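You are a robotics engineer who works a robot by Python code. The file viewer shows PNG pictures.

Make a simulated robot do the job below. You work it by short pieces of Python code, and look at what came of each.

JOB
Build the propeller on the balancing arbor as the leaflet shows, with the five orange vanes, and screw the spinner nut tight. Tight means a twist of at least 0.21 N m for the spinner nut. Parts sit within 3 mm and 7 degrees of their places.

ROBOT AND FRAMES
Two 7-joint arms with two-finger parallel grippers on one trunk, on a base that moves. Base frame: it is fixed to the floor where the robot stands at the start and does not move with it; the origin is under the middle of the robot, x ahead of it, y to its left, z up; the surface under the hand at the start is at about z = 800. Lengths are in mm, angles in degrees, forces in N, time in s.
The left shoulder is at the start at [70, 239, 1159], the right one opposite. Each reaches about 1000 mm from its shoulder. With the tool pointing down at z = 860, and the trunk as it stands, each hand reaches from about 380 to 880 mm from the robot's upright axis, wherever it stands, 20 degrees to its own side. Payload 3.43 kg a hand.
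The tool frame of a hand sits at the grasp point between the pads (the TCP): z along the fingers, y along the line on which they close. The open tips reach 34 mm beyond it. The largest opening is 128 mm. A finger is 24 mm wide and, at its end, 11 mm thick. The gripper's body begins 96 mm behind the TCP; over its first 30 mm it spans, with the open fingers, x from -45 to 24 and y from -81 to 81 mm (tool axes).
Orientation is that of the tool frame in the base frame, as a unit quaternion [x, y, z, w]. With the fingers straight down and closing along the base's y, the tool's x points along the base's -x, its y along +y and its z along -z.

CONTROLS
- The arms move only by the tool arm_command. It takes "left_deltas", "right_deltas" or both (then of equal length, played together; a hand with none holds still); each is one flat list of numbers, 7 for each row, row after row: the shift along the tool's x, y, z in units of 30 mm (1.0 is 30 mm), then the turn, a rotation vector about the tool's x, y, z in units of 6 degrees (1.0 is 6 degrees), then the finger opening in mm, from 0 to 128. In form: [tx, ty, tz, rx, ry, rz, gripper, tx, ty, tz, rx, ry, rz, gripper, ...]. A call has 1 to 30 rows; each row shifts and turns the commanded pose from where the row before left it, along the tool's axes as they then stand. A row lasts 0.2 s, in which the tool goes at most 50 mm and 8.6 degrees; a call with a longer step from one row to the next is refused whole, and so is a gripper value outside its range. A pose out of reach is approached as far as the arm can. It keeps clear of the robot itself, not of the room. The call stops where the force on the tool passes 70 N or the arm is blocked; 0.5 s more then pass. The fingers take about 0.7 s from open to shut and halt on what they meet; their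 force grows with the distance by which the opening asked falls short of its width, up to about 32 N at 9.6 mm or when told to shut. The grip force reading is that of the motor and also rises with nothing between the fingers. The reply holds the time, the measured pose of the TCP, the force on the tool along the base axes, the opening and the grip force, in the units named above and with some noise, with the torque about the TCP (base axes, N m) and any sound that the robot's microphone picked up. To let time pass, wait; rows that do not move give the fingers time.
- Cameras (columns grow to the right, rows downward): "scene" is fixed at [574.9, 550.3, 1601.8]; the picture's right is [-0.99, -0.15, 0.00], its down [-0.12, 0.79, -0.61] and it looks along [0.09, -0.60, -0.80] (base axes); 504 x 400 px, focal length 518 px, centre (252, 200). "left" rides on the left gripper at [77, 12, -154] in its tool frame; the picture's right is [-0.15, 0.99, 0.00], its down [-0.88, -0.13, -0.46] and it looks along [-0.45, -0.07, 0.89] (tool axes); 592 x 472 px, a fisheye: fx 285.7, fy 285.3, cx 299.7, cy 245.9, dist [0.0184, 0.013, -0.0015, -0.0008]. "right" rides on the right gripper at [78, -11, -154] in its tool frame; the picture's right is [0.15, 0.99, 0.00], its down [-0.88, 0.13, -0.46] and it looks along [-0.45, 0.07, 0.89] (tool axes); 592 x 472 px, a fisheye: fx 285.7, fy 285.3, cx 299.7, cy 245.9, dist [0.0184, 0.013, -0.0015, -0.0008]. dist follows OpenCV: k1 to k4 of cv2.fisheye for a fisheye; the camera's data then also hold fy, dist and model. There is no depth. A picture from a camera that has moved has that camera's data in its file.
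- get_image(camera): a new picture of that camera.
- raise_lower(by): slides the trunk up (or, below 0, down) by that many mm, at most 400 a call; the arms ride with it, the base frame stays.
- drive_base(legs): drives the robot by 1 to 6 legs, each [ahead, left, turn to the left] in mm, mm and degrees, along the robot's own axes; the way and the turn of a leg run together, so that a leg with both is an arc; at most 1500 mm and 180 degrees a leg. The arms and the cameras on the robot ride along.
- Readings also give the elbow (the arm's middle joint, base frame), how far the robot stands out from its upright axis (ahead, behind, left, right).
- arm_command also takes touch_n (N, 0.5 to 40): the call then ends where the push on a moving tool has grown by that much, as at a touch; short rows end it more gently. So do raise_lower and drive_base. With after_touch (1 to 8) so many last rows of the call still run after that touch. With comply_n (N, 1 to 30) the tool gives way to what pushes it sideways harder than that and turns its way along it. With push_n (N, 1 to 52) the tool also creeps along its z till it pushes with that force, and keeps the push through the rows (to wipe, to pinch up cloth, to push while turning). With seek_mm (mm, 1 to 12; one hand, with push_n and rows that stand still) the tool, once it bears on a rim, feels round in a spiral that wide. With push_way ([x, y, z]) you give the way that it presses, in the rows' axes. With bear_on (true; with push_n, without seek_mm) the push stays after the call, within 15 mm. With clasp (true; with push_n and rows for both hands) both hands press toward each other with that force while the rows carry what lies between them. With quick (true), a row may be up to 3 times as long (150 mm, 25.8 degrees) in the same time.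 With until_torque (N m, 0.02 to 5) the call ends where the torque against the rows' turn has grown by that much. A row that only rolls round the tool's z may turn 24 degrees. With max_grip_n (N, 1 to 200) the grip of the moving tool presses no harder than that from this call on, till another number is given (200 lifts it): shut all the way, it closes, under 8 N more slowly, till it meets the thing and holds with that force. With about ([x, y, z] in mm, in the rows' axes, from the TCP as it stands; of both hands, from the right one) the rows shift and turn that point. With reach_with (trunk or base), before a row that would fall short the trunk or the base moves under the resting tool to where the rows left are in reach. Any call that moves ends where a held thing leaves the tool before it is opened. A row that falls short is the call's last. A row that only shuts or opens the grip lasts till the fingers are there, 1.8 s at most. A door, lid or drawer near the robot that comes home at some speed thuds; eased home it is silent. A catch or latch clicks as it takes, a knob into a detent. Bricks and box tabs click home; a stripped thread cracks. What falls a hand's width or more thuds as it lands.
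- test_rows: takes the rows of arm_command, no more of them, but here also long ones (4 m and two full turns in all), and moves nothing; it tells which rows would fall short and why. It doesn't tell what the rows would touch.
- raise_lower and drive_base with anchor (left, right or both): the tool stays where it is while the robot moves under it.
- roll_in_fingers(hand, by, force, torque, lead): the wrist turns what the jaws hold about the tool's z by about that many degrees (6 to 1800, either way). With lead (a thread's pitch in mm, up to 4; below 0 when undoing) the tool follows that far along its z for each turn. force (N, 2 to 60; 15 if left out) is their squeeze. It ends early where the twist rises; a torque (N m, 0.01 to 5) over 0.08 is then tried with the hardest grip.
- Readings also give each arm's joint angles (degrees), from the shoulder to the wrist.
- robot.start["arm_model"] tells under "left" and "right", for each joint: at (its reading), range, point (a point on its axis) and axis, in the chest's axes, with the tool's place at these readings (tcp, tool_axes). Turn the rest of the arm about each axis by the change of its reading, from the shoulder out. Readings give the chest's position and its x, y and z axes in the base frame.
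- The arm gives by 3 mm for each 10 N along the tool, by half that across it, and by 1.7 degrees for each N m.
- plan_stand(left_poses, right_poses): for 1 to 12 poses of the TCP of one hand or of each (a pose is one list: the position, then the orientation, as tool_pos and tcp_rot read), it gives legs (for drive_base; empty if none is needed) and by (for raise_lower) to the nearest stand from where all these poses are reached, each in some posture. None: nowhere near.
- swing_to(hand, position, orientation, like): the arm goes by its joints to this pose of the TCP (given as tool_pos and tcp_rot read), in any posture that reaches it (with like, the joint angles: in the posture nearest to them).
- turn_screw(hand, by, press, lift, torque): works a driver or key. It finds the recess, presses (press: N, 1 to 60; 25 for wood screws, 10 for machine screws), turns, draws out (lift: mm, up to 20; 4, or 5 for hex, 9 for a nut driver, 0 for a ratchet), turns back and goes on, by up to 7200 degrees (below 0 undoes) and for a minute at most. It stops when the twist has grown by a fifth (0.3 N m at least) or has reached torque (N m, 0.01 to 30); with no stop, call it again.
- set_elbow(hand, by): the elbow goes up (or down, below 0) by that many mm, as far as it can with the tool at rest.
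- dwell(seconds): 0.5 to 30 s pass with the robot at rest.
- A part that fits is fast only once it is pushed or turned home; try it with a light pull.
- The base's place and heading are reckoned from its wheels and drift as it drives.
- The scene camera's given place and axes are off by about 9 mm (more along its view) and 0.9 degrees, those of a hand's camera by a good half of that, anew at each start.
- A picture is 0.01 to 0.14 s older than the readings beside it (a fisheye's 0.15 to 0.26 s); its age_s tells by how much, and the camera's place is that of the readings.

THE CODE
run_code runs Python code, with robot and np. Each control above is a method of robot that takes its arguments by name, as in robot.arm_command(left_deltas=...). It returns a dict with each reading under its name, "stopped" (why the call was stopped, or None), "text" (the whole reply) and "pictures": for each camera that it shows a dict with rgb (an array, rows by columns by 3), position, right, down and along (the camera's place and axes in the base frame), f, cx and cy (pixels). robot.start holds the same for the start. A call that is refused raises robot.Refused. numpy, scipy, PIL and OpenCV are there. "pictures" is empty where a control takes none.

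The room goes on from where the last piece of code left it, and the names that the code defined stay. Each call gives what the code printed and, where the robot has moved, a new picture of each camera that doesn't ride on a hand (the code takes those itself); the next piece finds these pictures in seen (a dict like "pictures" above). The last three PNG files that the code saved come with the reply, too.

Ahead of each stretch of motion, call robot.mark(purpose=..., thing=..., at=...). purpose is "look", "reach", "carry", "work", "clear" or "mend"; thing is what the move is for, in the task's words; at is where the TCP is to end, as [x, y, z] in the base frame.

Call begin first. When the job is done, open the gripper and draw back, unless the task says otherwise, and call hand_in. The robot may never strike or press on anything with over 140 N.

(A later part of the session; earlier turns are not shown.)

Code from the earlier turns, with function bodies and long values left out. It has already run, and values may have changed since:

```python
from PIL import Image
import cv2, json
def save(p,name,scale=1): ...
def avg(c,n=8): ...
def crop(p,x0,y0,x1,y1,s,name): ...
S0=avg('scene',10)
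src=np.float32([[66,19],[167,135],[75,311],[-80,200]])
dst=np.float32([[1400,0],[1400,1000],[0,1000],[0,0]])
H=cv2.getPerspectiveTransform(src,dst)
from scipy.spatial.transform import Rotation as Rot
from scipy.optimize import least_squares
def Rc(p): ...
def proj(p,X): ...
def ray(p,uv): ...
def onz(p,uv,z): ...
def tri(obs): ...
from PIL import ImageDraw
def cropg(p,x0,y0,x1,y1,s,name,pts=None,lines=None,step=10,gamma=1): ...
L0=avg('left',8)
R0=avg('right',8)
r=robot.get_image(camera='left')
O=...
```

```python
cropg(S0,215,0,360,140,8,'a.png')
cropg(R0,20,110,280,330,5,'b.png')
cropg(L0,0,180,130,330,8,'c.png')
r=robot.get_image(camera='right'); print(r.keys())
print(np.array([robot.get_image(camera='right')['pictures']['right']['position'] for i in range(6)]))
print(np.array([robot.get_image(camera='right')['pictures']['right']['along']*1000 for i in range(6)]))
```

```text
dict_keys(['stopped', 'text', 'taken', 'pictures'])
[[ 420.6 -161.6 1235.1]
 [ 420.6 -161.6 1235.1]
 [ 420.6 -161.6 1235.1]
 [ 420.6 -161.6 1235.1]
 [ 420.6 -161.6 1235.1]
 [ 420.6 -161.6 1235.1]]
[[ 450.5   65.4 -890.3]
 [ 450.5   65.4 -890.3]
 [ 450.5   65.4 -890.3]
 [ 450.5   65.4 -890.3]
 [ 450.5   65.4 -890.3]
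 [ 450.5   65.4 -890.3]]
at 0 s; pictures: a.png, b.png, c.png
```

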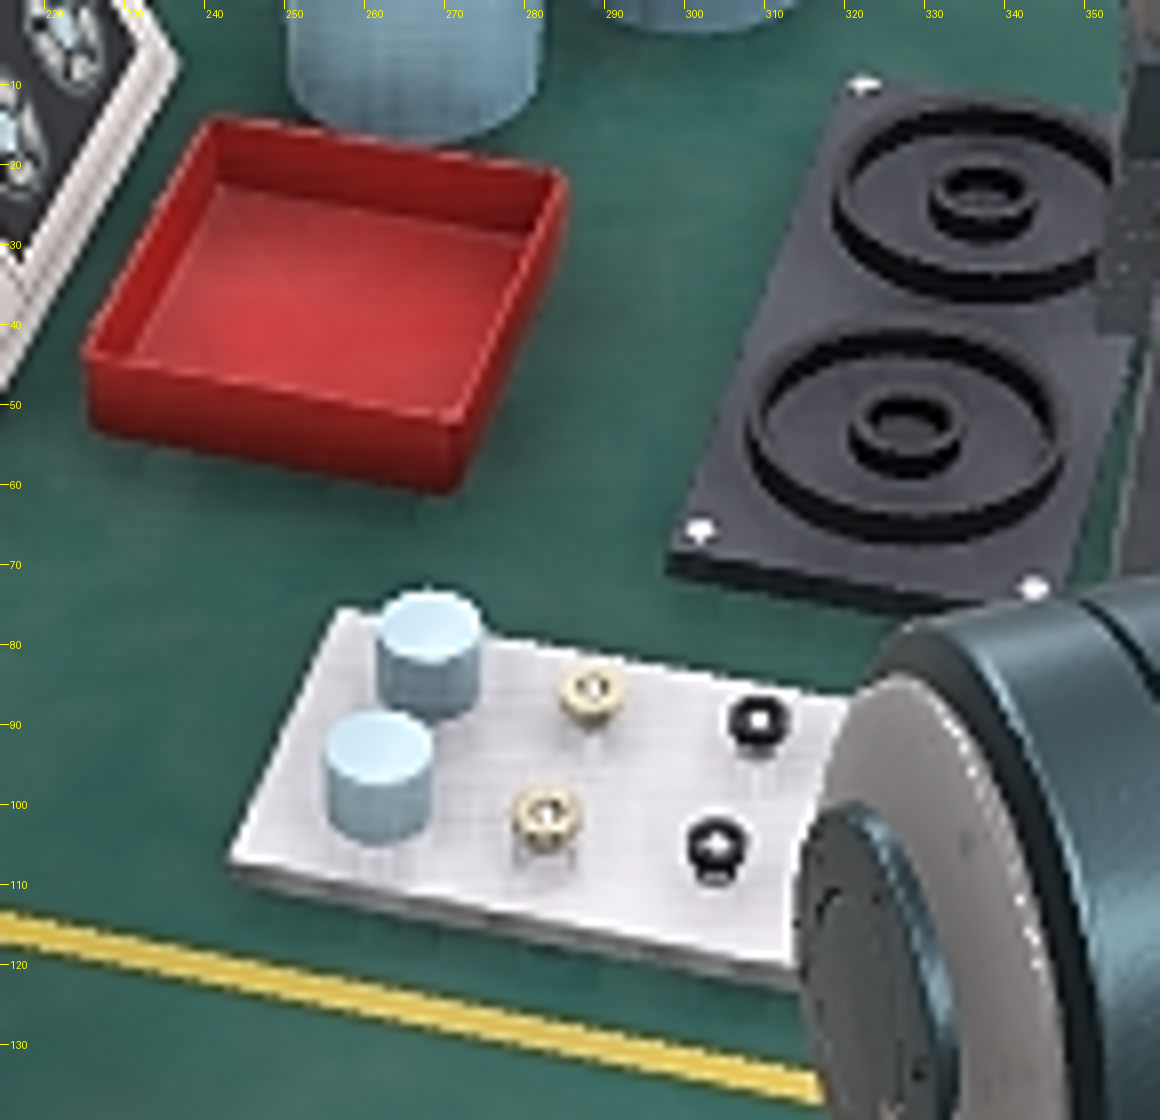

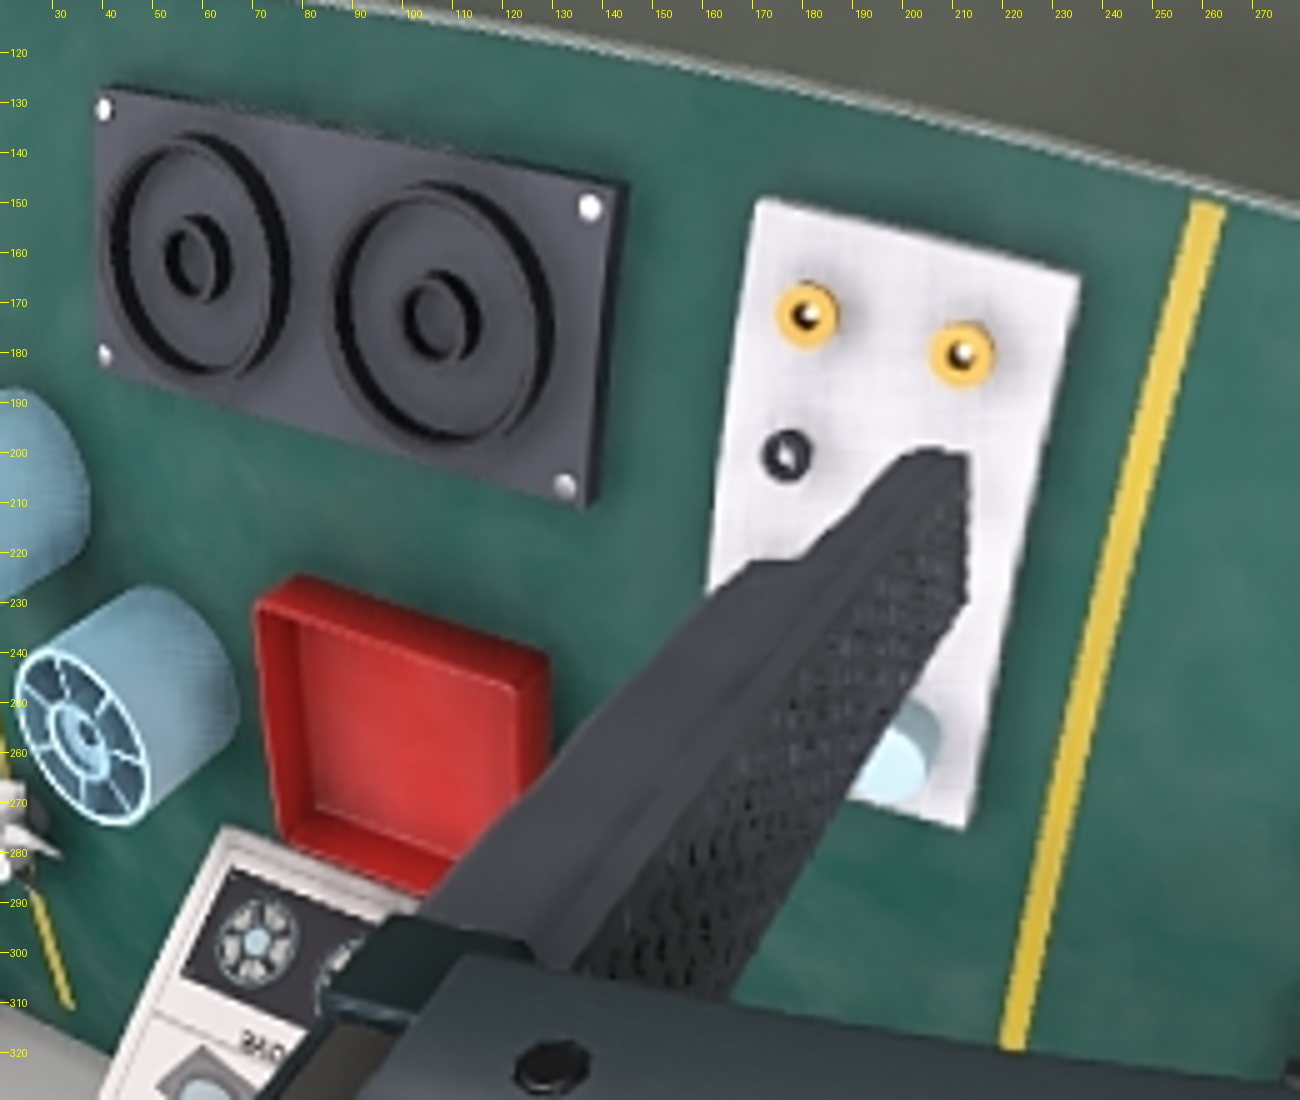

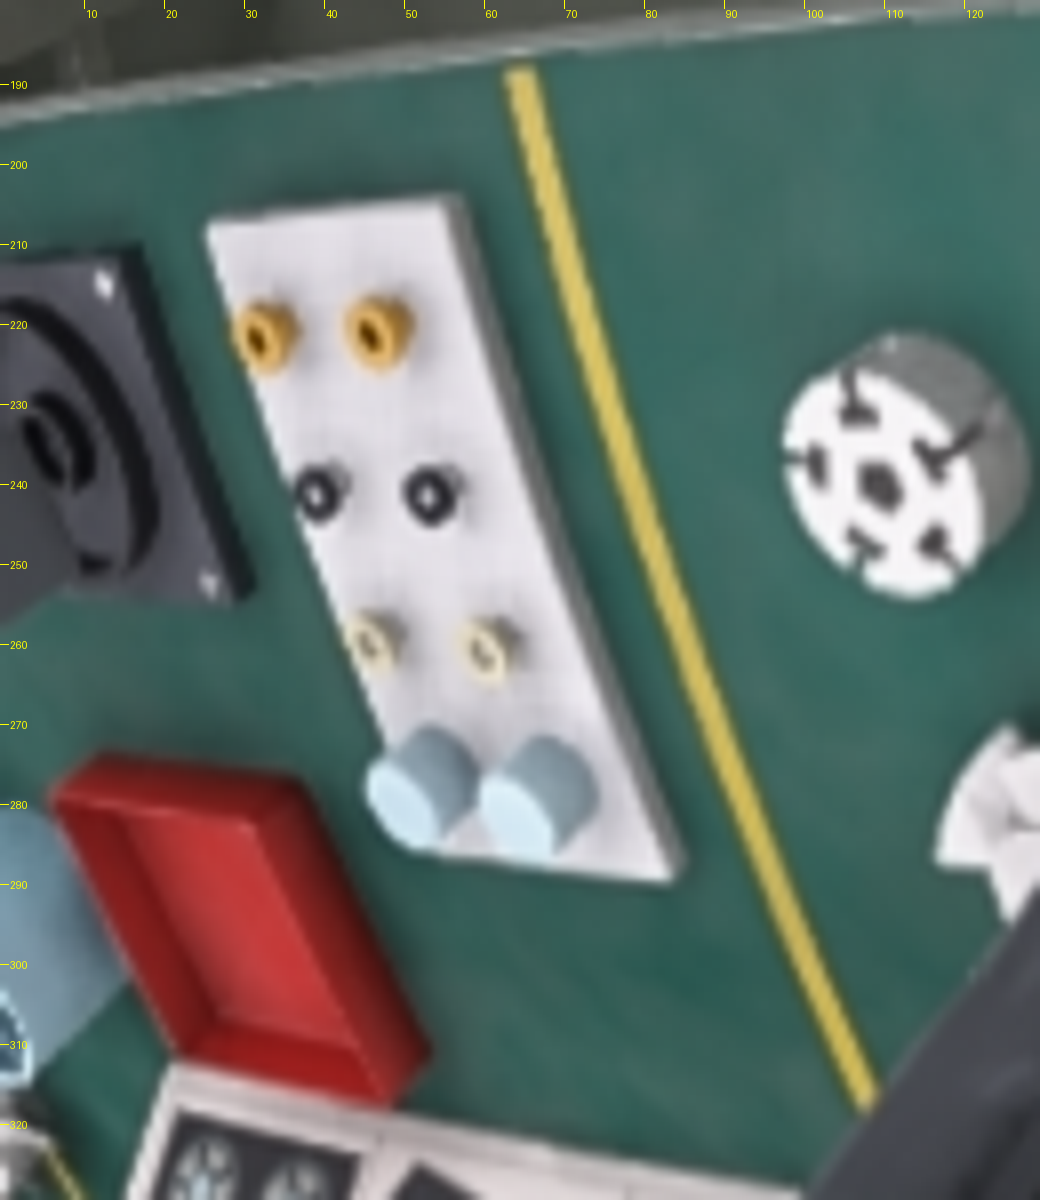

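```python
V={'S0':('scene',S0),'L0':('left',L0),'R0':('right',R0)}
OBS={'A':{'S0':(245.7,215.4),'R0':(374.7,273.5)},
'B':{'S0':(284,224.5),'L0':(172.3,223)},
'C':{'S0':(233.6,248.1),'L0':(217,261)},
'D':{'S0':(273.4,257.9),'L0':(212.5,223),'R0':(426.3,249.3)},
'hub':{'S0':(287.9,162),'L0':(109.5,240.2),'R0':(309.5,233.7)},
'plate':{'S0':(189.3,326.6),'L0':(309,276)},
'n1':{'S0':(343.8,73),'R0':(137.4,150.9),'L0':(12.4,214.9)},
'n2':{'S0':(302,65.7),'R0':(132.6,206.5),'L0':(25.7,252.3)},
'n3':{'S0':(322.3,10),'R0':(40.5,180.4)},
'blk1':{'S0':(309.3,89.4),'R0':(176.8,200.3),'L0':(38.8,241.5)},
'blk2':{'S0':(304,105),'L0':(53,241.5)},
'br1':{'S0':(288.5,85.5),'L0':(45.7,260)},
'br2':{'S0':(282.8,101.2),'L0':(59.8,261)},
'y1':{'R0':(180.8,172.4),'L0':(31.6,222.2)},
'y2':{'R0':(211.8,180.5),'L0':(45.7,221.6)},
'wc':{'S0':(243,107),'R0':(212.8,275.4),'L0':(84,289.8)},
'tape':{'R0':(261.5,150),'L0':(64.2,187.7)},
'tc':{'R0':(525,246),'L0':(366.5,177.5)},
}
COPL=[['A','B','C','D','n1','n2','n3'],['tape','tc'],['blk1','blk2'],['y1','y2']]
CAL={c:np.zeros(6) for c in ['scene','left','right']}
def corr(p,d):
    R=Rc(p); q=dict(p); R2=R@Rot.from_rotvec(np.radians(d[3:6])).as_matrix()
    q['position']=p['position']+R@d[:3]; q['right'],q['down'],q['along']=R2.T; return q
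def cam(n): return corr(V[n][1],CAL[V[n][0]])
def BA():
    names=list(OBS); cs=list(CAL)
    x0=np.concatenate([CAL[c] for c in cs]+[tri([(cam(v),uv) for v,uv in OBS[n].items()])[0] for n in names])
    def f(x):
        res=[]; D={c:x[6*i:6*i+6] for i,c in enumerate(cs)}; X=dict(zip(names,x[18:].reshape(-1,3)))
        for v,(c,p) in V.items():
            ns=[n for n in names if v in OBS[n]]
            if ns: res.append(((proj(corr(p,D[c]),[X[n] for n in ns])-np.array([OBS[n][v] for n in ns]))/0.3).ravel())
        res.append(D['scene']/[5,5,8,.55,.55,.55]);res.append(D['left']/[3,3,4,.3,.3,.3]);res.append(D['right']/[3,3,4,.3,.3,.3])
        for g in COPL:
            z=np.array([X[n][2] for n in g]); res.append((z-z.mean())/0.3)
        return np.concatenate(res)
    s=least_squares(f,x0,loss='soft_l1',f_scale=2)
    for i,c in enumerate(cs): CAL[c]=s.x[6*i:6*i+6]; print(c,CAL[c])
    X=dict(zip(names,s.x[18:].reshape(-1,3)))
    for n in names: print(n,X[n],{v:tuple(np.round(proj(cam(v),X[n])[0]-uv,1).tolist()) for v,uv in OBS[n].items()})
    return X
X=BA()
for a,b in [((152.3,276),(275,316)),((147,293),(289,313.5)),((149,268.5),(268.5,322.5)),((139.5,298.5),(294.2,317))]:
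    print(tri([(cam('S0'),a),(cam('L0'),b)]))
```

```text
scene [ 0.92  3.81 -4.11 -0.75  0.02  1.22]
left [-1.65  0.87  3.01 -0.26 -0.05 -0.3 ]
right [ 0.6   0.05 -2.8   0.21  0.47  0.23]
A [667.23  15.09 814.12] {'S0': (0.0, 0.1), 'R0': (-0.1, 0.0)}
B [594.91  26.22 814.09] {'S0': (0.0, -0.0), 'L0': (0.0, -0.0)}
C [678.42  87.2  814.04] {'S0': (0.2, -0.1), 'L0': (0.2, 0.1)}
D [606.3   98.91 814.12] {'S0': (0.1, 0.2), 'L0': (-0.1, -0.1), 'R0': (-0.1, 0.2)}
hub [ 601.89 -115.02  824.94] {'S0': (-0.3, -0.0), 'L0': (-0.2, -0.1), 'R0': (0.1, -0.1)}
plate [725.64 243.99 820.28] {'S0': (-0.0, -0.0), 'L0': (0.0, -0.0)}
n1 [ 498.62 -408.99  814.11] {'S0': (-0.0, 0.1), 'R0': (-0.0, -0.1), 'L0': (0.0, 0.1)}
n2 [ 596.05 -423.62  814.09] {'S0': (0.1, 0.1), 'R0': (0.0, -0.2), 'L0': (0.0, 0.3)}
n3 [ 560.46 -652.07  814.07] {'S0': (0.2, -0.0), 'R0': (0.0, 0.1)}
blk1 [ 573.69 -333.46  823.22] {'S0': (0.0, 0.0), 'R0': (-0.0, 0.1), 'L0': (-0.0, -0.2)}
blk2 [ 581.64 -282.34  823.21] {'S0': (0.0, 0.0), 'L0': (-0.0, 0.0)}
br1 [ 620.74 -341.26  822.87] {'S0': (-0.0, 0.0), 'L0': (-0.0, -0.0)}
br2 [ 628.12 -287.3   824.94] {'S0': (0.1, -0.1), 'L0': (0.2, 0.0)}
y1 [ 526.59 -325.49  825.76] {'R0': (-0.0, 0.1), 'L0': (-0.0, -0.2)}
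y2 [ 534.7  -274.68  825.76] {'R0': (-0.0, 0.1), 'L0': (-0.0, -0.1)}
wc [ 714.97 -274.21  810.36] {'S0': (-0.3, -0.1), 'R0': (0.2, -0.1), 'L0': (-0.2, -0.1)}
tape [ 484.13 -206.52  801.24] {'R0': (-0.0, -0.2), 'L0': (0.1, 0.2)}
tc [569.18 355.5  801.18] {'R0': (0.1, 0.0), 'L0': (-0.1, 0.0)}
(array([803.57, 168.45, 828.12]), [array([0.2, 0.8]), array([-0.5,  0.5])])
(array([807.74, 195.  , 818.84]), [array([0.1, 0.3]), array([-0.2,  0.2])])
(array([811.84, 156.2 , 834.07]), [array([-0.1, -0.4]), array([ 0.2, -0.2])])
(array([818.9 , 204.19, 816.65]), [array([-0.1, -0.4]), array([ 0.3, -0.3])])
at 0 s; pictures: none, as the robot has not moved
```

```python
robot.mark(purpose="reach",thing="hub",at=[602,-115,836])
st=robot.drive_base(legs=[[105,-65,-9]])
print(st['text'])
L1=avg('left',6); R1=avg('right',6)
V['L1']=('left',L1);V['R1']=('right',R1)
for n in ['L1','R1']:
    cropg(V[n][1],0,0,592,400,2,n+'.png',pts=proj(cam(n),list(X.values())),step=50)
```

```text
t: 2.0
left_tool_pos: [660.5, 100.6, 1086.4]
left_tcp_rot: [0.079, 0.997, -0.001, -0.001]
left_force: [0.3, 0.6, -0.8]
left_moment: [-0.04, 0.01, 0.02]
left_opening: 127.9
left_grasp_force: 0.0
left_joint angles: [96.7, 48.1, -71.5, 113.0, 103.9, -109.5, 68.0]
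left_elbow: [553.4, 402.7, 1203.3]
right_tool_pos: [569.0, -299.2, 1081.9]
right_tcp_rot: [0.08, 0.997, 0.0, -0.001]
right_force: [-0.5, 0.1, -0.3]
right_moment: [0.01, -0.01, -0.01]
right_opening: 128.0
right_grasp_force: 0.0
right_joint angles: [92.4, 34.5, -65.7, 116.9, -76.1, 111.7, -94.5]
right_elbow: [462.2, -592.1, 1186.9]
trunk travel left (down, up): [-639.0, 301.0]
robot x, y, heading: [99.3, -71.2, -8.9]
stands out: [579.0, 299.0, 617.0, 537.0]
chest position: [104.0, -70.6, 1158.8]
chest axes: [[0.9874, -0.158, -0.0037], [0.158, 0.9874, -0.0007], [0.0038, 0.0001, 1.0]]
at 2 s; pictures: scene, L1.png, R1.png
```

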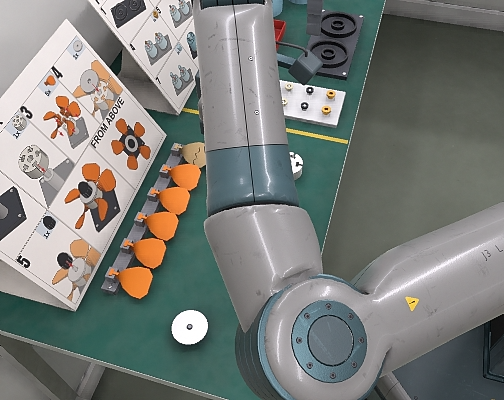

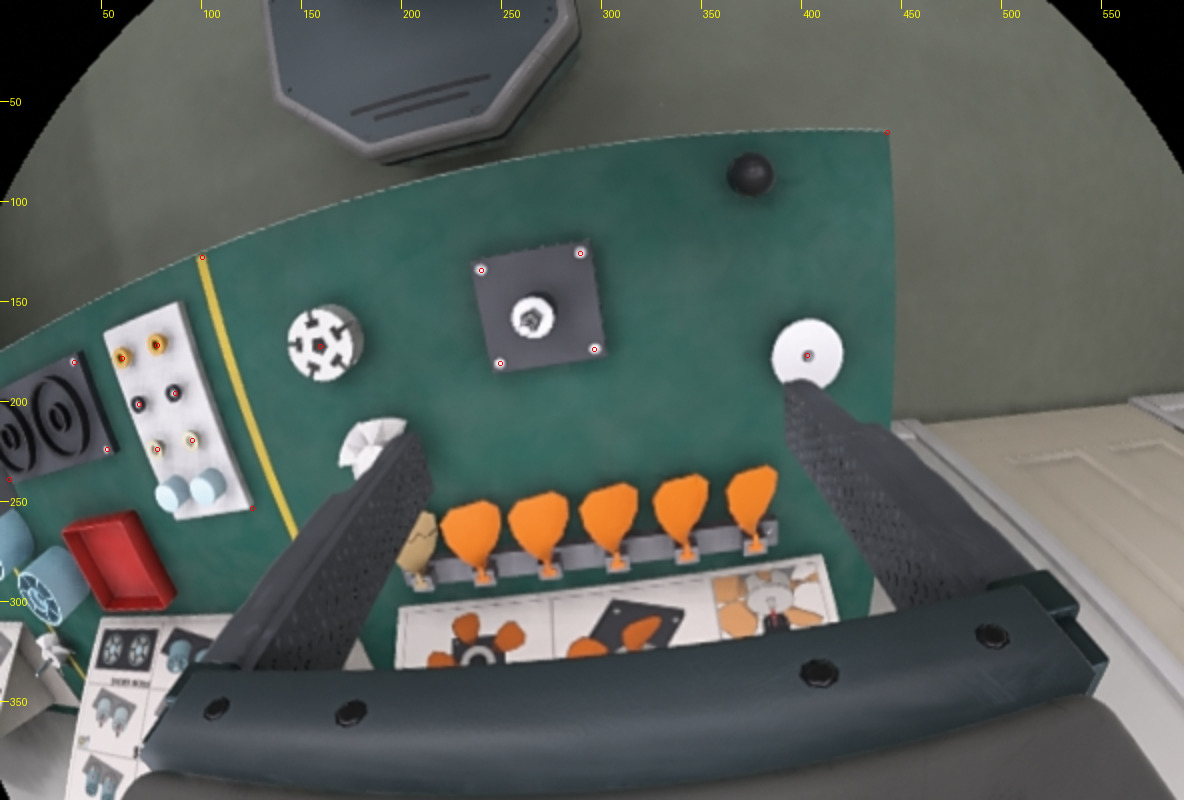

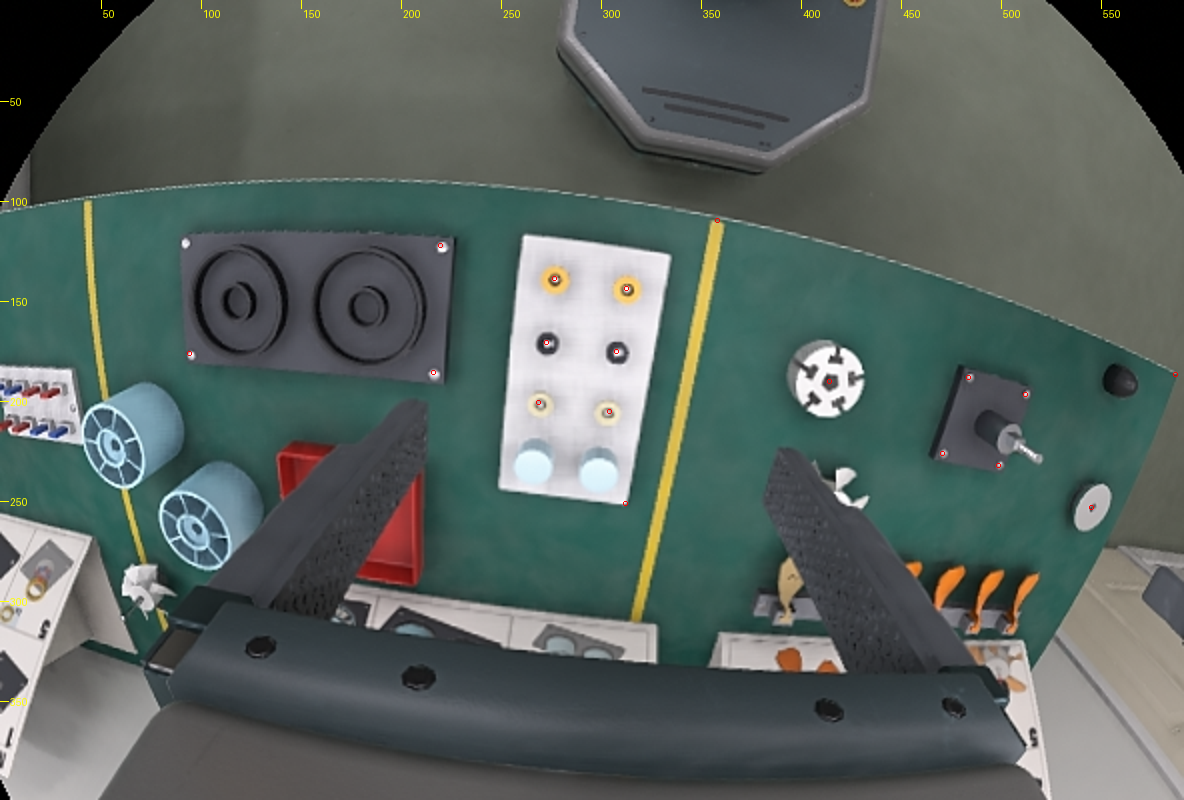

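```python
def ortho(p,c,z,half,s,name=None,gamma=1):
    # top view: picture up = +x, picture left = +y
    n=int(2*half*s); g=(np.arange(n)+.5)/s-half
    U,W=np.meshgrid(g,g); Xs=np.stack([c[0]-W,c[1]-U,np.full_like(U,z)],-1).reshape(-1,3)
    uv=proj(p,Xs).reshape(n,n,2).astype(np.float32)
    a=cv2.remap(p['f32'],uv[...,0],uv[...,1],cv2.INTER_CUBIC)
    im=Image.fromarray((255*(np.clip(a,0,255)/255)**gamma).astype(np.uint8))
    if name: im.save(name)
    return im
def hcat(ims,name):
    W=sum(i.width for i in ims);H=max(i.height for i in ims); o=Image.new('RGB',(W,H));x=0
    for i in ims: o.paste(i,(x,0));x+=i.width
    if name:o.save(name)
    return o
def vcat(ims,name):
    W=max(i.width for i in ims);H=sum(i.height for i in ims); o=Image.new('RGB',(W,H));y=0
    for i in ims: o.paste(i,(0,y));y+=i.height
    if name:o.save(name)
    return o
hcat([ortho(cam('L1'),X['hub'],825,35,10),ortho(cam('L1'),(636.7,56.9),855,25,14)],'a.png')
cropg(L1,210,225,400,300,8,'b.png')
hcat([cropg(R1,460,175,530,240,10,None),cropg(R1,455,270,530,325,10,None)],'c.png')
```

```text
at 2 s; pictures: a.png, b.png, c.png
```

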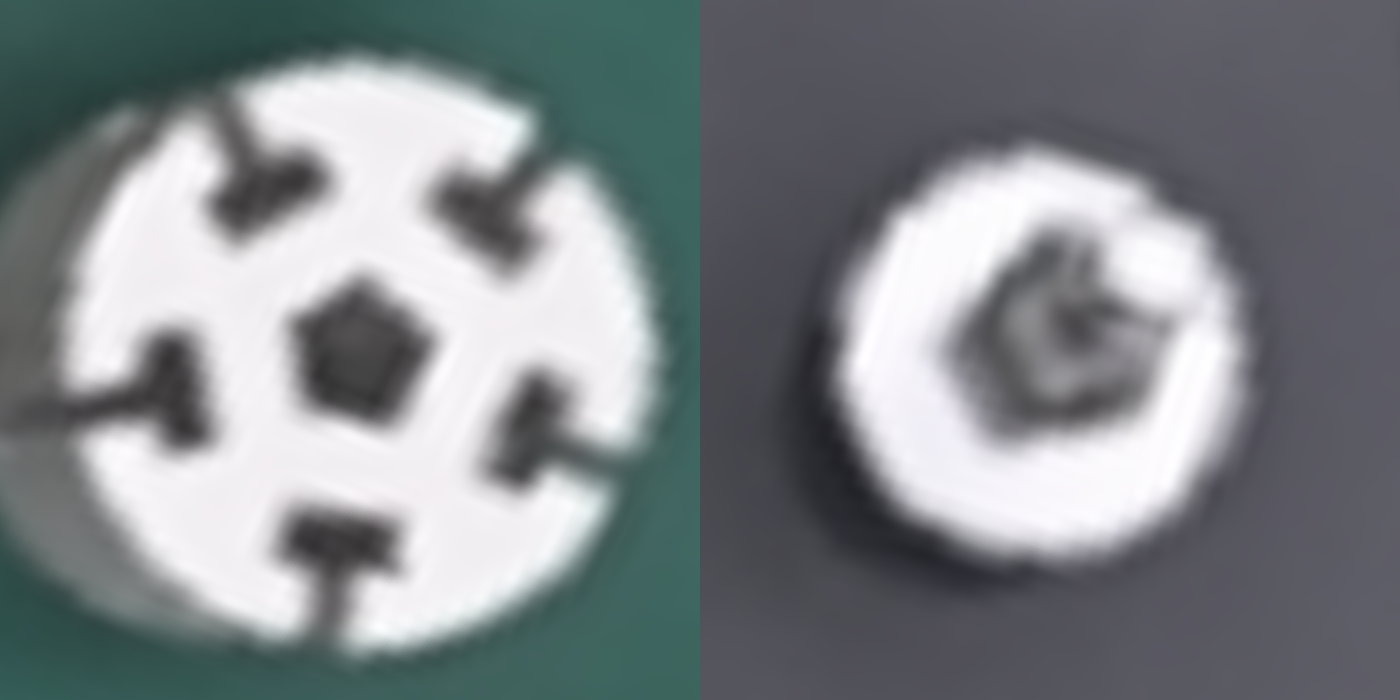

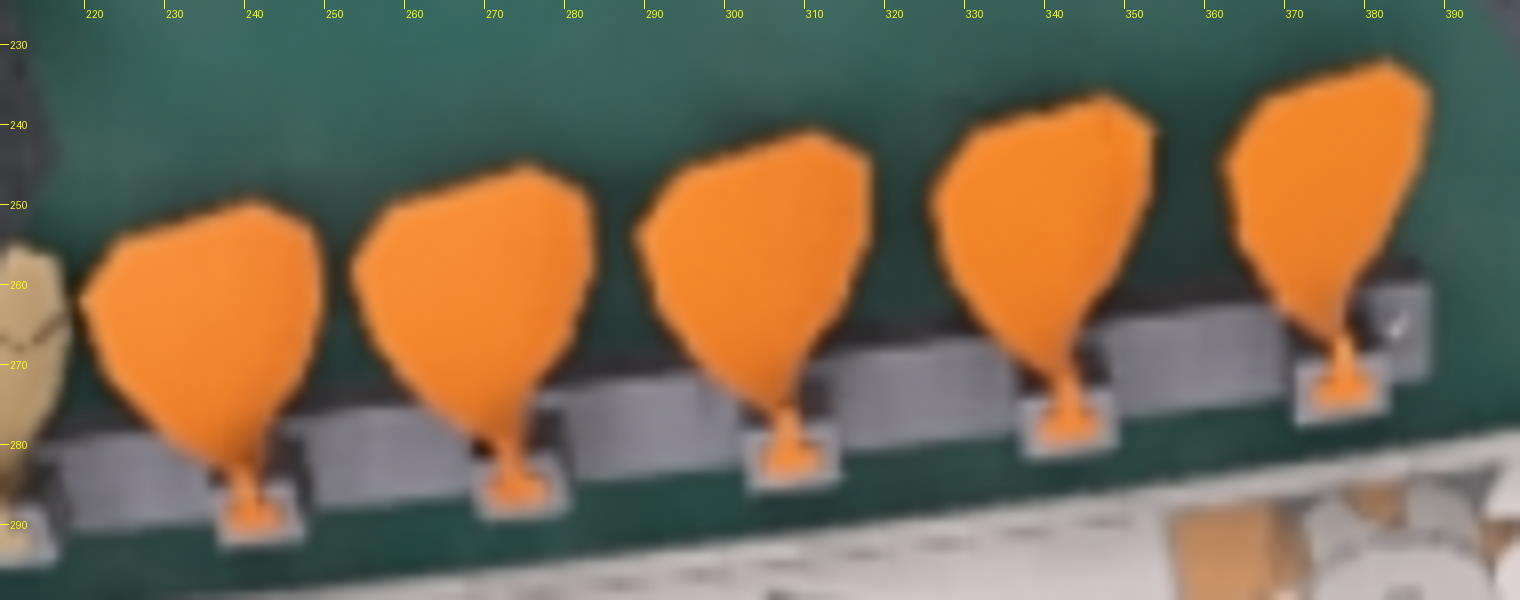

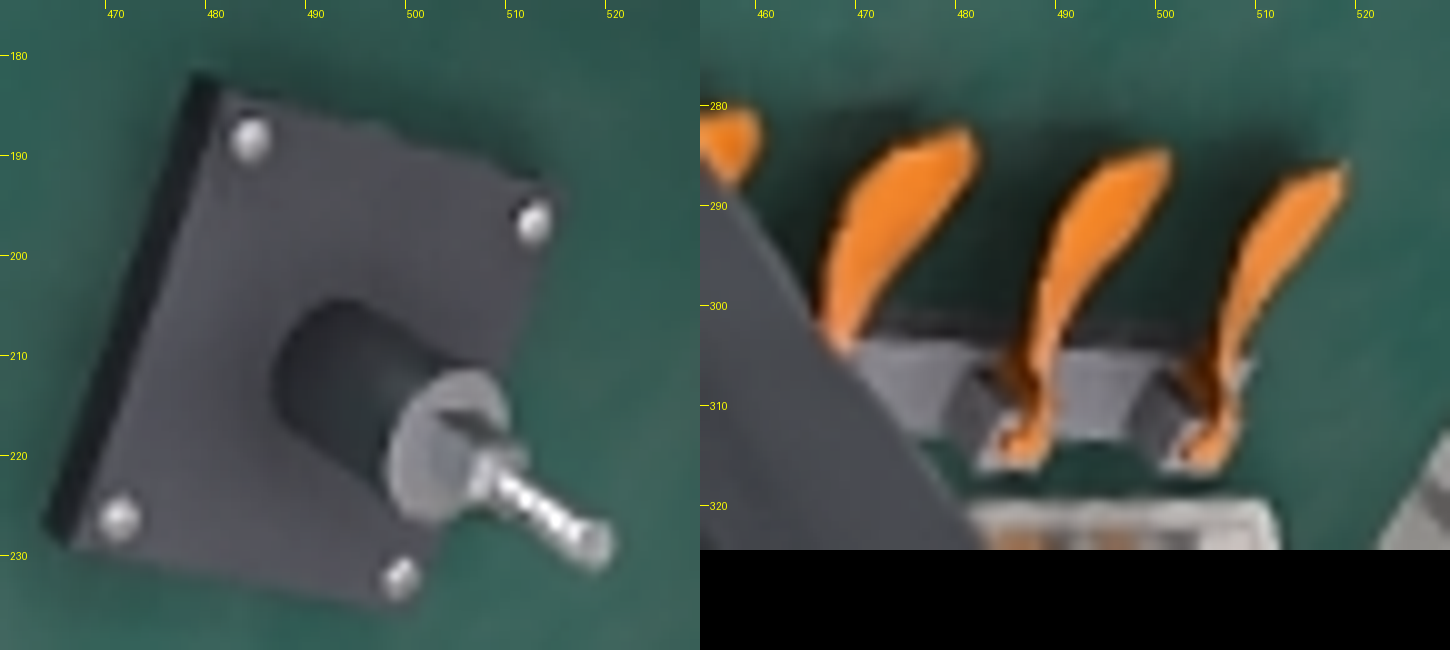

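```python
RD=np.diag([-1.,1,-1])
def Rof(w): return Rot.from_euler('z',w[3],degrees=True).as_matrix()@RD@Rot.from_rotvec(np.radians([w[4],w[5],0])).as_matrix()
def wof(p,R,yaw_near):
    s=least_squares(lambda a:Rot.from_matrix(Rof([0,0,0,*a]).T@R).as_rotvec(),[yaw_near,0,0])
    return np.array([*p,*s.x])
def pose(st): return np.array(st['left_tool_pos'],float),Rot.from_quat(st['left_tcp_rot']).as_matrix()
def plan(w0,wps,vmax=42,amax=7.8,blend=0.8,ease=True,nmin=2):
    W=np.array([w0]+[list(w) for w in wps],float)
    seg=[max(np.linalg.norm(b[:3]-a[:3])/vmax,np.linalg.norm(b[3:6]-a[3:6])/amax,1e-3) for a,b in zip(W[:-1],W[1:])]
    s=np.r_[0,np.cumsum(seg)]; T=s[-1]
    def at(u):
        h=min(blend,u,T-u); uu=np.linspace(u-h,u+h,21)
        return np.array([np.interp(uu,s,W[:,j]).mean() for j in range(7)])
    n=nmin
    while True:
        v=np.minimum(1,np.minimum((np.arange(n)+.8)/2.2,(n-np.arange(n)-.4)/2.5)) if ease else np.ones(n)
        if v.sum()>=T: break
        n+=1
    u=np.cumsum(v)/v.sum()*T
    return [W[0]]+[at(min(x,T)) for x in u]
def rows_of(Q):
    rows=[]
    for a,b in zip(Q[:-1],Q[1:]):
        Ra,Rb=Rof(a),Rof(b)
        rows.append([*(Ra.T@(b[:3]-a[:3])/30),*(np.degrees(Rot.from_matrix(Ra.T@Rb).as_rotvec())/6),float(np.clip(b[6],0,128))])
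    return rows
G={'yaw':-9.,'open':128.}
def cur():
    p,R=pose(st); w=wof(p,R,G['yaw']); return np.r_[w,G['open']]
def brief(r):
    p,R=pose(r); print('t',r['t'],'w',wof(p,R,G['yaw']),'F',r['left_force'],'M',r['left_moment'],'open',r['left_opening'],r['left_grasp_force'],'stop',r['stopped'],'J',r['left_joint angles'])
def cmd(rows,**kw):
    global st
    st=robot.arm_command(left_deltas=[float(x) for r in rows for x in r],**kw); G['open']=rows[-1][6]; return st
def go(wps,vmax=42,amax=7.8,blend=0.8,ease=True,nmin=2,extra=[],**kw):
    Q=plan(cur(),wps,vmax,amax,blend,ease,nmin); rows=rows_of(Q)+list(extra)
    for i in range(0,len(rows),30):
        r=cmd(rows[i:i+30],**kw); G['yaw']=Q[min(i+30,len(Q)-1)][3]
        if r['stopped']: break
    brief(r); return r
def incam(p,st):
    t,R=pose(st); return R.T@(p['position']-t),np.degrees(Rot.from_matrix(R.T@Rc(p)).as_rotvec())
print(incam(L0,robot.start),incam(L1,st))
LOG=[(L0,robot.start),(L1,st)]
def shot(n,k=6):
    p=avg('left',k); V[n]=('left',p); LOG.append((p,st)); return p
robot.mark(purpose="reach",thing="hub",at=[602,-116,839])
r=go([[602,-116,945,-7.5,0,0,90],[602,-116,885,-7.5,0,0,84]])
print(r['text'],r['pictures'].keys())
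L2=shot('L2'); print(incam(L2,st))
cropg(L2,0,0,592,400,2,'L2.png',pts=proj(cam('L2'),list(X.values())),step=50)
```

```text
(array([  77.58,   12.95, -151.57]), array([-20.04, -23.27,  96.33])) (array([  77.3 ,   12.1 , -153.18]), array([-20.01, -23.28,  96.3 ]))
t 5.3 w [ 602.8  -115.7   887.9    -7.57   -0.11    0.01] F [-0.3, -0.1, 0.4] M [-0.02, 0.02, 0.02] open 84.9 0.0 stop None J [87.0, 22.4, -91.6, 114.2, 86.2, -88.7, 93.4]
t: 5.3
left_tool_pos: [602.8, -115.7, 887.9]
left_tcp_rot: [0.066, 0.998, 0.001, 0.0]
left_force: [-0.3, -0.1, 0.4]
left_moment: [-0.02, 0.02, 0.02]
left_opening: 84.9
left_grasp_force: 0.0
left_joint angles: [87.0, 22.4, -91.6, 114.2, 86.2, -88.7, 93.4]
left_elbow: [629.0, 220.8, 1134.7]
right_tool_pos: [568.8, -300.4, 1080.7]
right_tcp_rot: [0.08, 0.997, 0.001, -0.001]
right_force: [-0.7, 0.5, 1.4]
right_moment: [0.02, -0.03, 0.0]
right_opening: 128.0
right_grasp_force: 0.0
right_joint angles: [92.5, 34.5, -65.7, 116.9, -76.0, 111.8, -94.5]
right_elbow: [462.2, -592.1, 1186.9]
left joints allow a turn about the tool's z of: [260.0, -80.0]
trunk travel left (down, up): [-639.0, 301.0]
robot x, y, heading: [99.3, -71.1, -8.9]
stands out: [568.0, 299.0, 434.0, 538.0]
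chest position: [103.8, -72.1, 1157.5]
chest axes: [[0.9874, -0.1581, -0.0043], [0.1581, 0.9874, 0.0004], [0.0042, -0.0011, 1.0]] dict_keys([])
(array([  76.99,   10.96, -150.77]), array([-19.85, -23.3 ,  96.5 ]))
at 5 s; pictures: scene, L2.png
```

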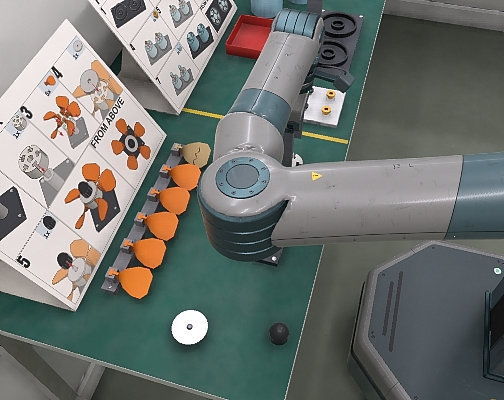

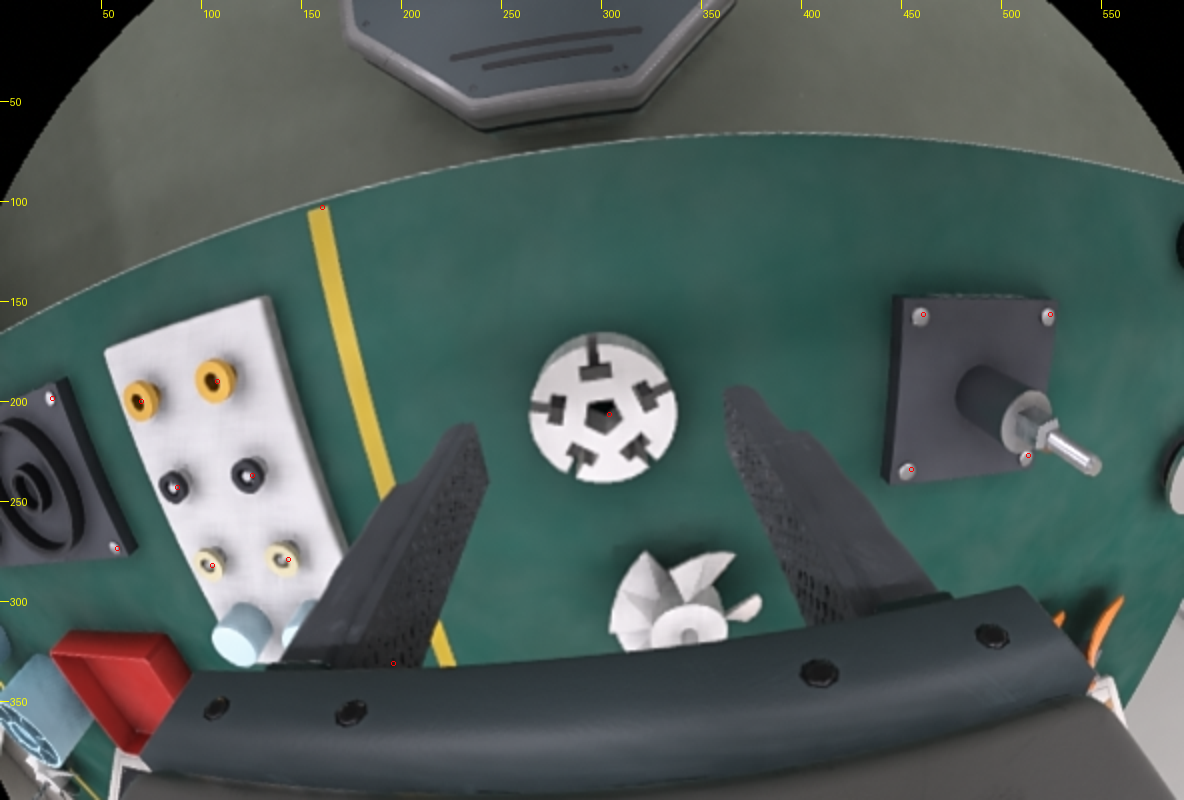

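```python
print(st['left_tool_pos'],L2['position'],L2['along']*1000)
for i in range(3):
    p=robot.get_image(camera='left')['pictures']['left']; print('   ',p['position'],p['along']*1000)
    st=robot.dwell(seconds=0.5); p=robot.get_image(camera='left')['pictures']['left']
    print(st['left_tool_pos'],st['left_tcp_rot'],st['left_opening'],st['chest position'],st['right_tool_pos'],p['position'],p['along']*1000,incam(p,st))
hcat([ortho(cam('L2'),X['hub'],825,35,10),cropg(L2,470,175,560,245,9,None)],'a.png')
```

```text
[602.8, -115.7, 887.9] [ 527.9  -95.  1038.7] [ 436.1 -126.6 -891. ]
    [ 527.9  -95.  1038.7] [ 436.1 -126.6 -891. ]
[602.9, -115.6, 888.1] [0.066, 0.998, 0.001, 0.0] 84.9 [103.8, -72.1, 1157.5] [568.8, -300.4, 1080.7] [ 528.   -94.8 1038.9] [ 436.  -126.3 -891.1] (array([  77.01,   11.06, -150.77]), array([-19.85, -23.28,  96.5 ]))
    [ 528.   -94.8 1038.9] [ 436.  -126.3 -891.1]
[603.0, -115.6, 888.1] [0.066, 0.998, 0.001, 0.0] 84.9 [103.8, -72.1, 1157.5] [568.8, -300.3, 1080.7] [ 528.   -94.8 1038.9] [ 436.1 -126.2 -891. ] (array([  77.11,   11.04, -150.77]), array([-19.86, -23.28,  96.49]))
    [ 528.   -94.8 1038.9] [ 436.1 -126.2 -891. ]
[602.9, -115.6, 888.1] [0.066, 0.998, 0.001, 0.0] 84.9 [103.8, -72.1, 1157.5] [568.8, -300.3, 1080.7] [ 528.   -94.9 1038.9] [ 436.  -126.3 -891.1] (array([  76.99,   10.96, -150.77]), array([-19.85, -23.28,  96.49]))
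at 7 s; pictures: scene, a.png
```

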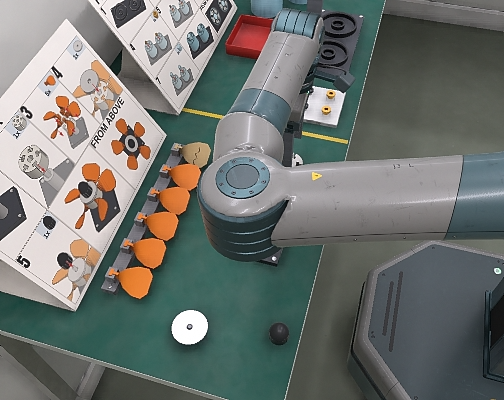

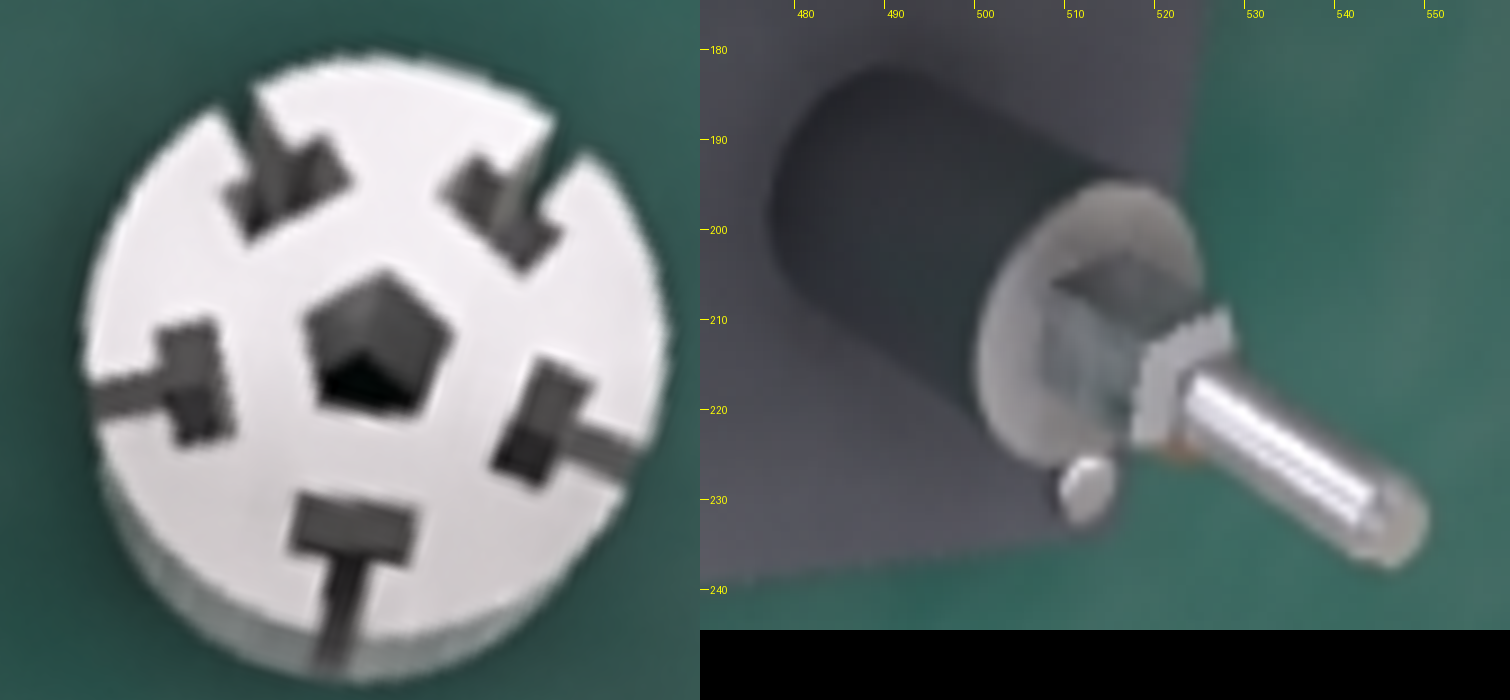

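```python
from scipy.ndimage import map_coordinates, gaussian_filter1d
def Rz(a): return Rot.from_euler('z',a,degrees=True).as_matrix()
def seg(a,b,n,m=0.2):
    a=np.array(a,float);b=np.array(b,float); t=np.linspace(m,1-m,n)[:,None]; return a+(b-a)*t,np.tile((b-a)/np.linalg.norm(b-a),(n,1))
def arc(r,a0,a1,n,z=0,c=(0,0)):
    a=np.radians(np.linspace(a0,a1,n)); return np.stack([c[0]+r*np.cos(a),c[1]+r*np.sin(a),0*a+z],1),np.stack([-np.sin(a),np.cos(a),0*a],1)
def cat(L): return np.concatenate([l[0] for l in L]),np.concatenate([l[1] for l in L])
def hubmodel(d):
    # bright face on the left of the tangent, seen from above
    R,r0,r1,hw,nw,ri=d; e=ri*np.tan(np.radians(36))
    one=cat([arc(R,9,63,12),seg((R,-nw,0),(r1,-nw,0),4),seg((r1,-nw,0),(r1,-hw,0),2,.4),seg((r1,-hw,0),(r0,-hw,0),3,.3),seg((r0,-hw,0),(r0,hw,0),7),seg((r0,hw,0),(r1,hw,0),3,.3),seg((r1,hw,0),(r1,nw,0),2,.4),seg((r1,nw,0),(R,nw,0),4),seg((ri,e,0),(ri,-e,0),5)])
    return cat([(one[0]@Rz(72*k).T,one[1]@Rz(72*k).T) for k in range(5)])
def gray(p): return p['f32'].mean(2)
def findedges(p,Pn,Tn,rng=3,img=None,pol=1,thr=6):
    img=gray(p) if img is None else img
    uv=proj(p,Pn); t=proj(p,Pn+Tn*.1)-uv; t/=np.linalg.norm(t,axis=1)[:,None]; n=np.stack([t[:,1],-t[:,0]],1)
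    s=np.arange(-rng-1.5,rng+1.51,.25); pr=0
    for o in (-.5,0,.5):
        q=uv[:,None]+n[:,None]*s[None,:,None]+o*t[:,None]; pr=pr+map_coordinates(img,[q[...,1],q[...,0]],order=3,mode='nearest')/3
    g=gaussian_filter1d(pr,2,axis=1,order=1)*4
    g=np.abs(g) if np.all(pol==0) else g*np.reshape(pol,(-1,1))
    k=g[:,6:-6].argmax(1)+6; i=np.arange(len(k)); a,b,c=g[i,k-1],g[i,k],g[i,k+1]
    off=s[k]+.25*np.clip(.5*(a-c)/np.minimum(a-2*b+c,-1e-6),-1,1)
    ok=(b>thr)&(k>6)&(k<len(s)-7)&(uv[:,0]>3)&(uv[:,0]<img.shape[1]-4)&(uv[:,1]>3)&(uv[:,1]<img.shape[0]-4)
    return uv+n*off[:,None],n,ok
def fit(views,model,x0,rngs=(5,3,1.5,1.5),prior=None,thr=6,imgf=None,pol=1,mask=None,verbose=True):
    x=np.array(x0,float)
    for rng in rngs:
        M=model(x); E=[findedges(p,*M,rng,None if imgf is None else imgf(p),pol,thr) for p in views]
        if mask is not None: E=[(q,n,ok&mask(p,M[0])) for p,(q,n,ok) in zip(views,E)]
        def f(x):
            Pn=model(x)[0]; r=[((proj(p,Pn)-q)*n).sum(1)[ok] for p,(q,n,ok) in zip(views,E)]
            return np.concatenate(r+([prior(x)] if prior else []))
        s=least_squares(f,x,loss='cauchy',f_scale=max(.3,rng/5)); x=s.x
    if verbose: print('fit',x,'n',len(s.fun),'med',np.round(np.median(np.abs(s.fun)),3))
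    return x
def place(M,c,a): return M[0]@Rz(a).T+np.array(c),M[1]@Rz(a).T
h=fit([cam('L2')],lambda x:place(hubmodel(x[3:]),(x[0],x[1],825),x[2]),[602.2,-117.5,28,29.3,15.3,21.3,6,2.2,6.4])
HD=h[3:]
for n in ['L0','L1','L2','R0','R1','S0']:
    print(n,end=' ');fit([cam(n)],lambda x:place(hubmodel(HD),x[:3],x[3]),[602,-116,825,28],rngs=(3,2,1.5))
cropg(L2,255,155,350,250,10,'a.png',pts=proj(cam('L2'),place(hubmodel(HD),(h[0],h[1],825),h[2])[0]))
hcat([cropg(L2,430,135,540,250,7,None),cropg(L1,228,110,312,195,9,None)],'b.png')
```

```text
fit [ 602.08 -117.55   29.07   28.91   15.27   21.3     6.06    2.1     6.57] n 209 med 0.108
L0 fit [ 601.25 -111.62  828.27   29.52] n 210 med 0.104
L1 fit [ 601.17 -113.63  828.92   29.34] n 210 med 0.085
L2 fit [ 602.08 -117.55  825.     29.07] n 209 med 0.109
R0 fit [ 600.97 -115.14  828.23   29.3 ] n 210 med 0.153
R1 fit [ 602.26 -114.53  826.25   29.35] n 210 med 0.108
S0 fit [ 601.53 -111.38  828.49   29.09] n 210 med 0.123
at 7 s; pictures: a.png, b.png
```

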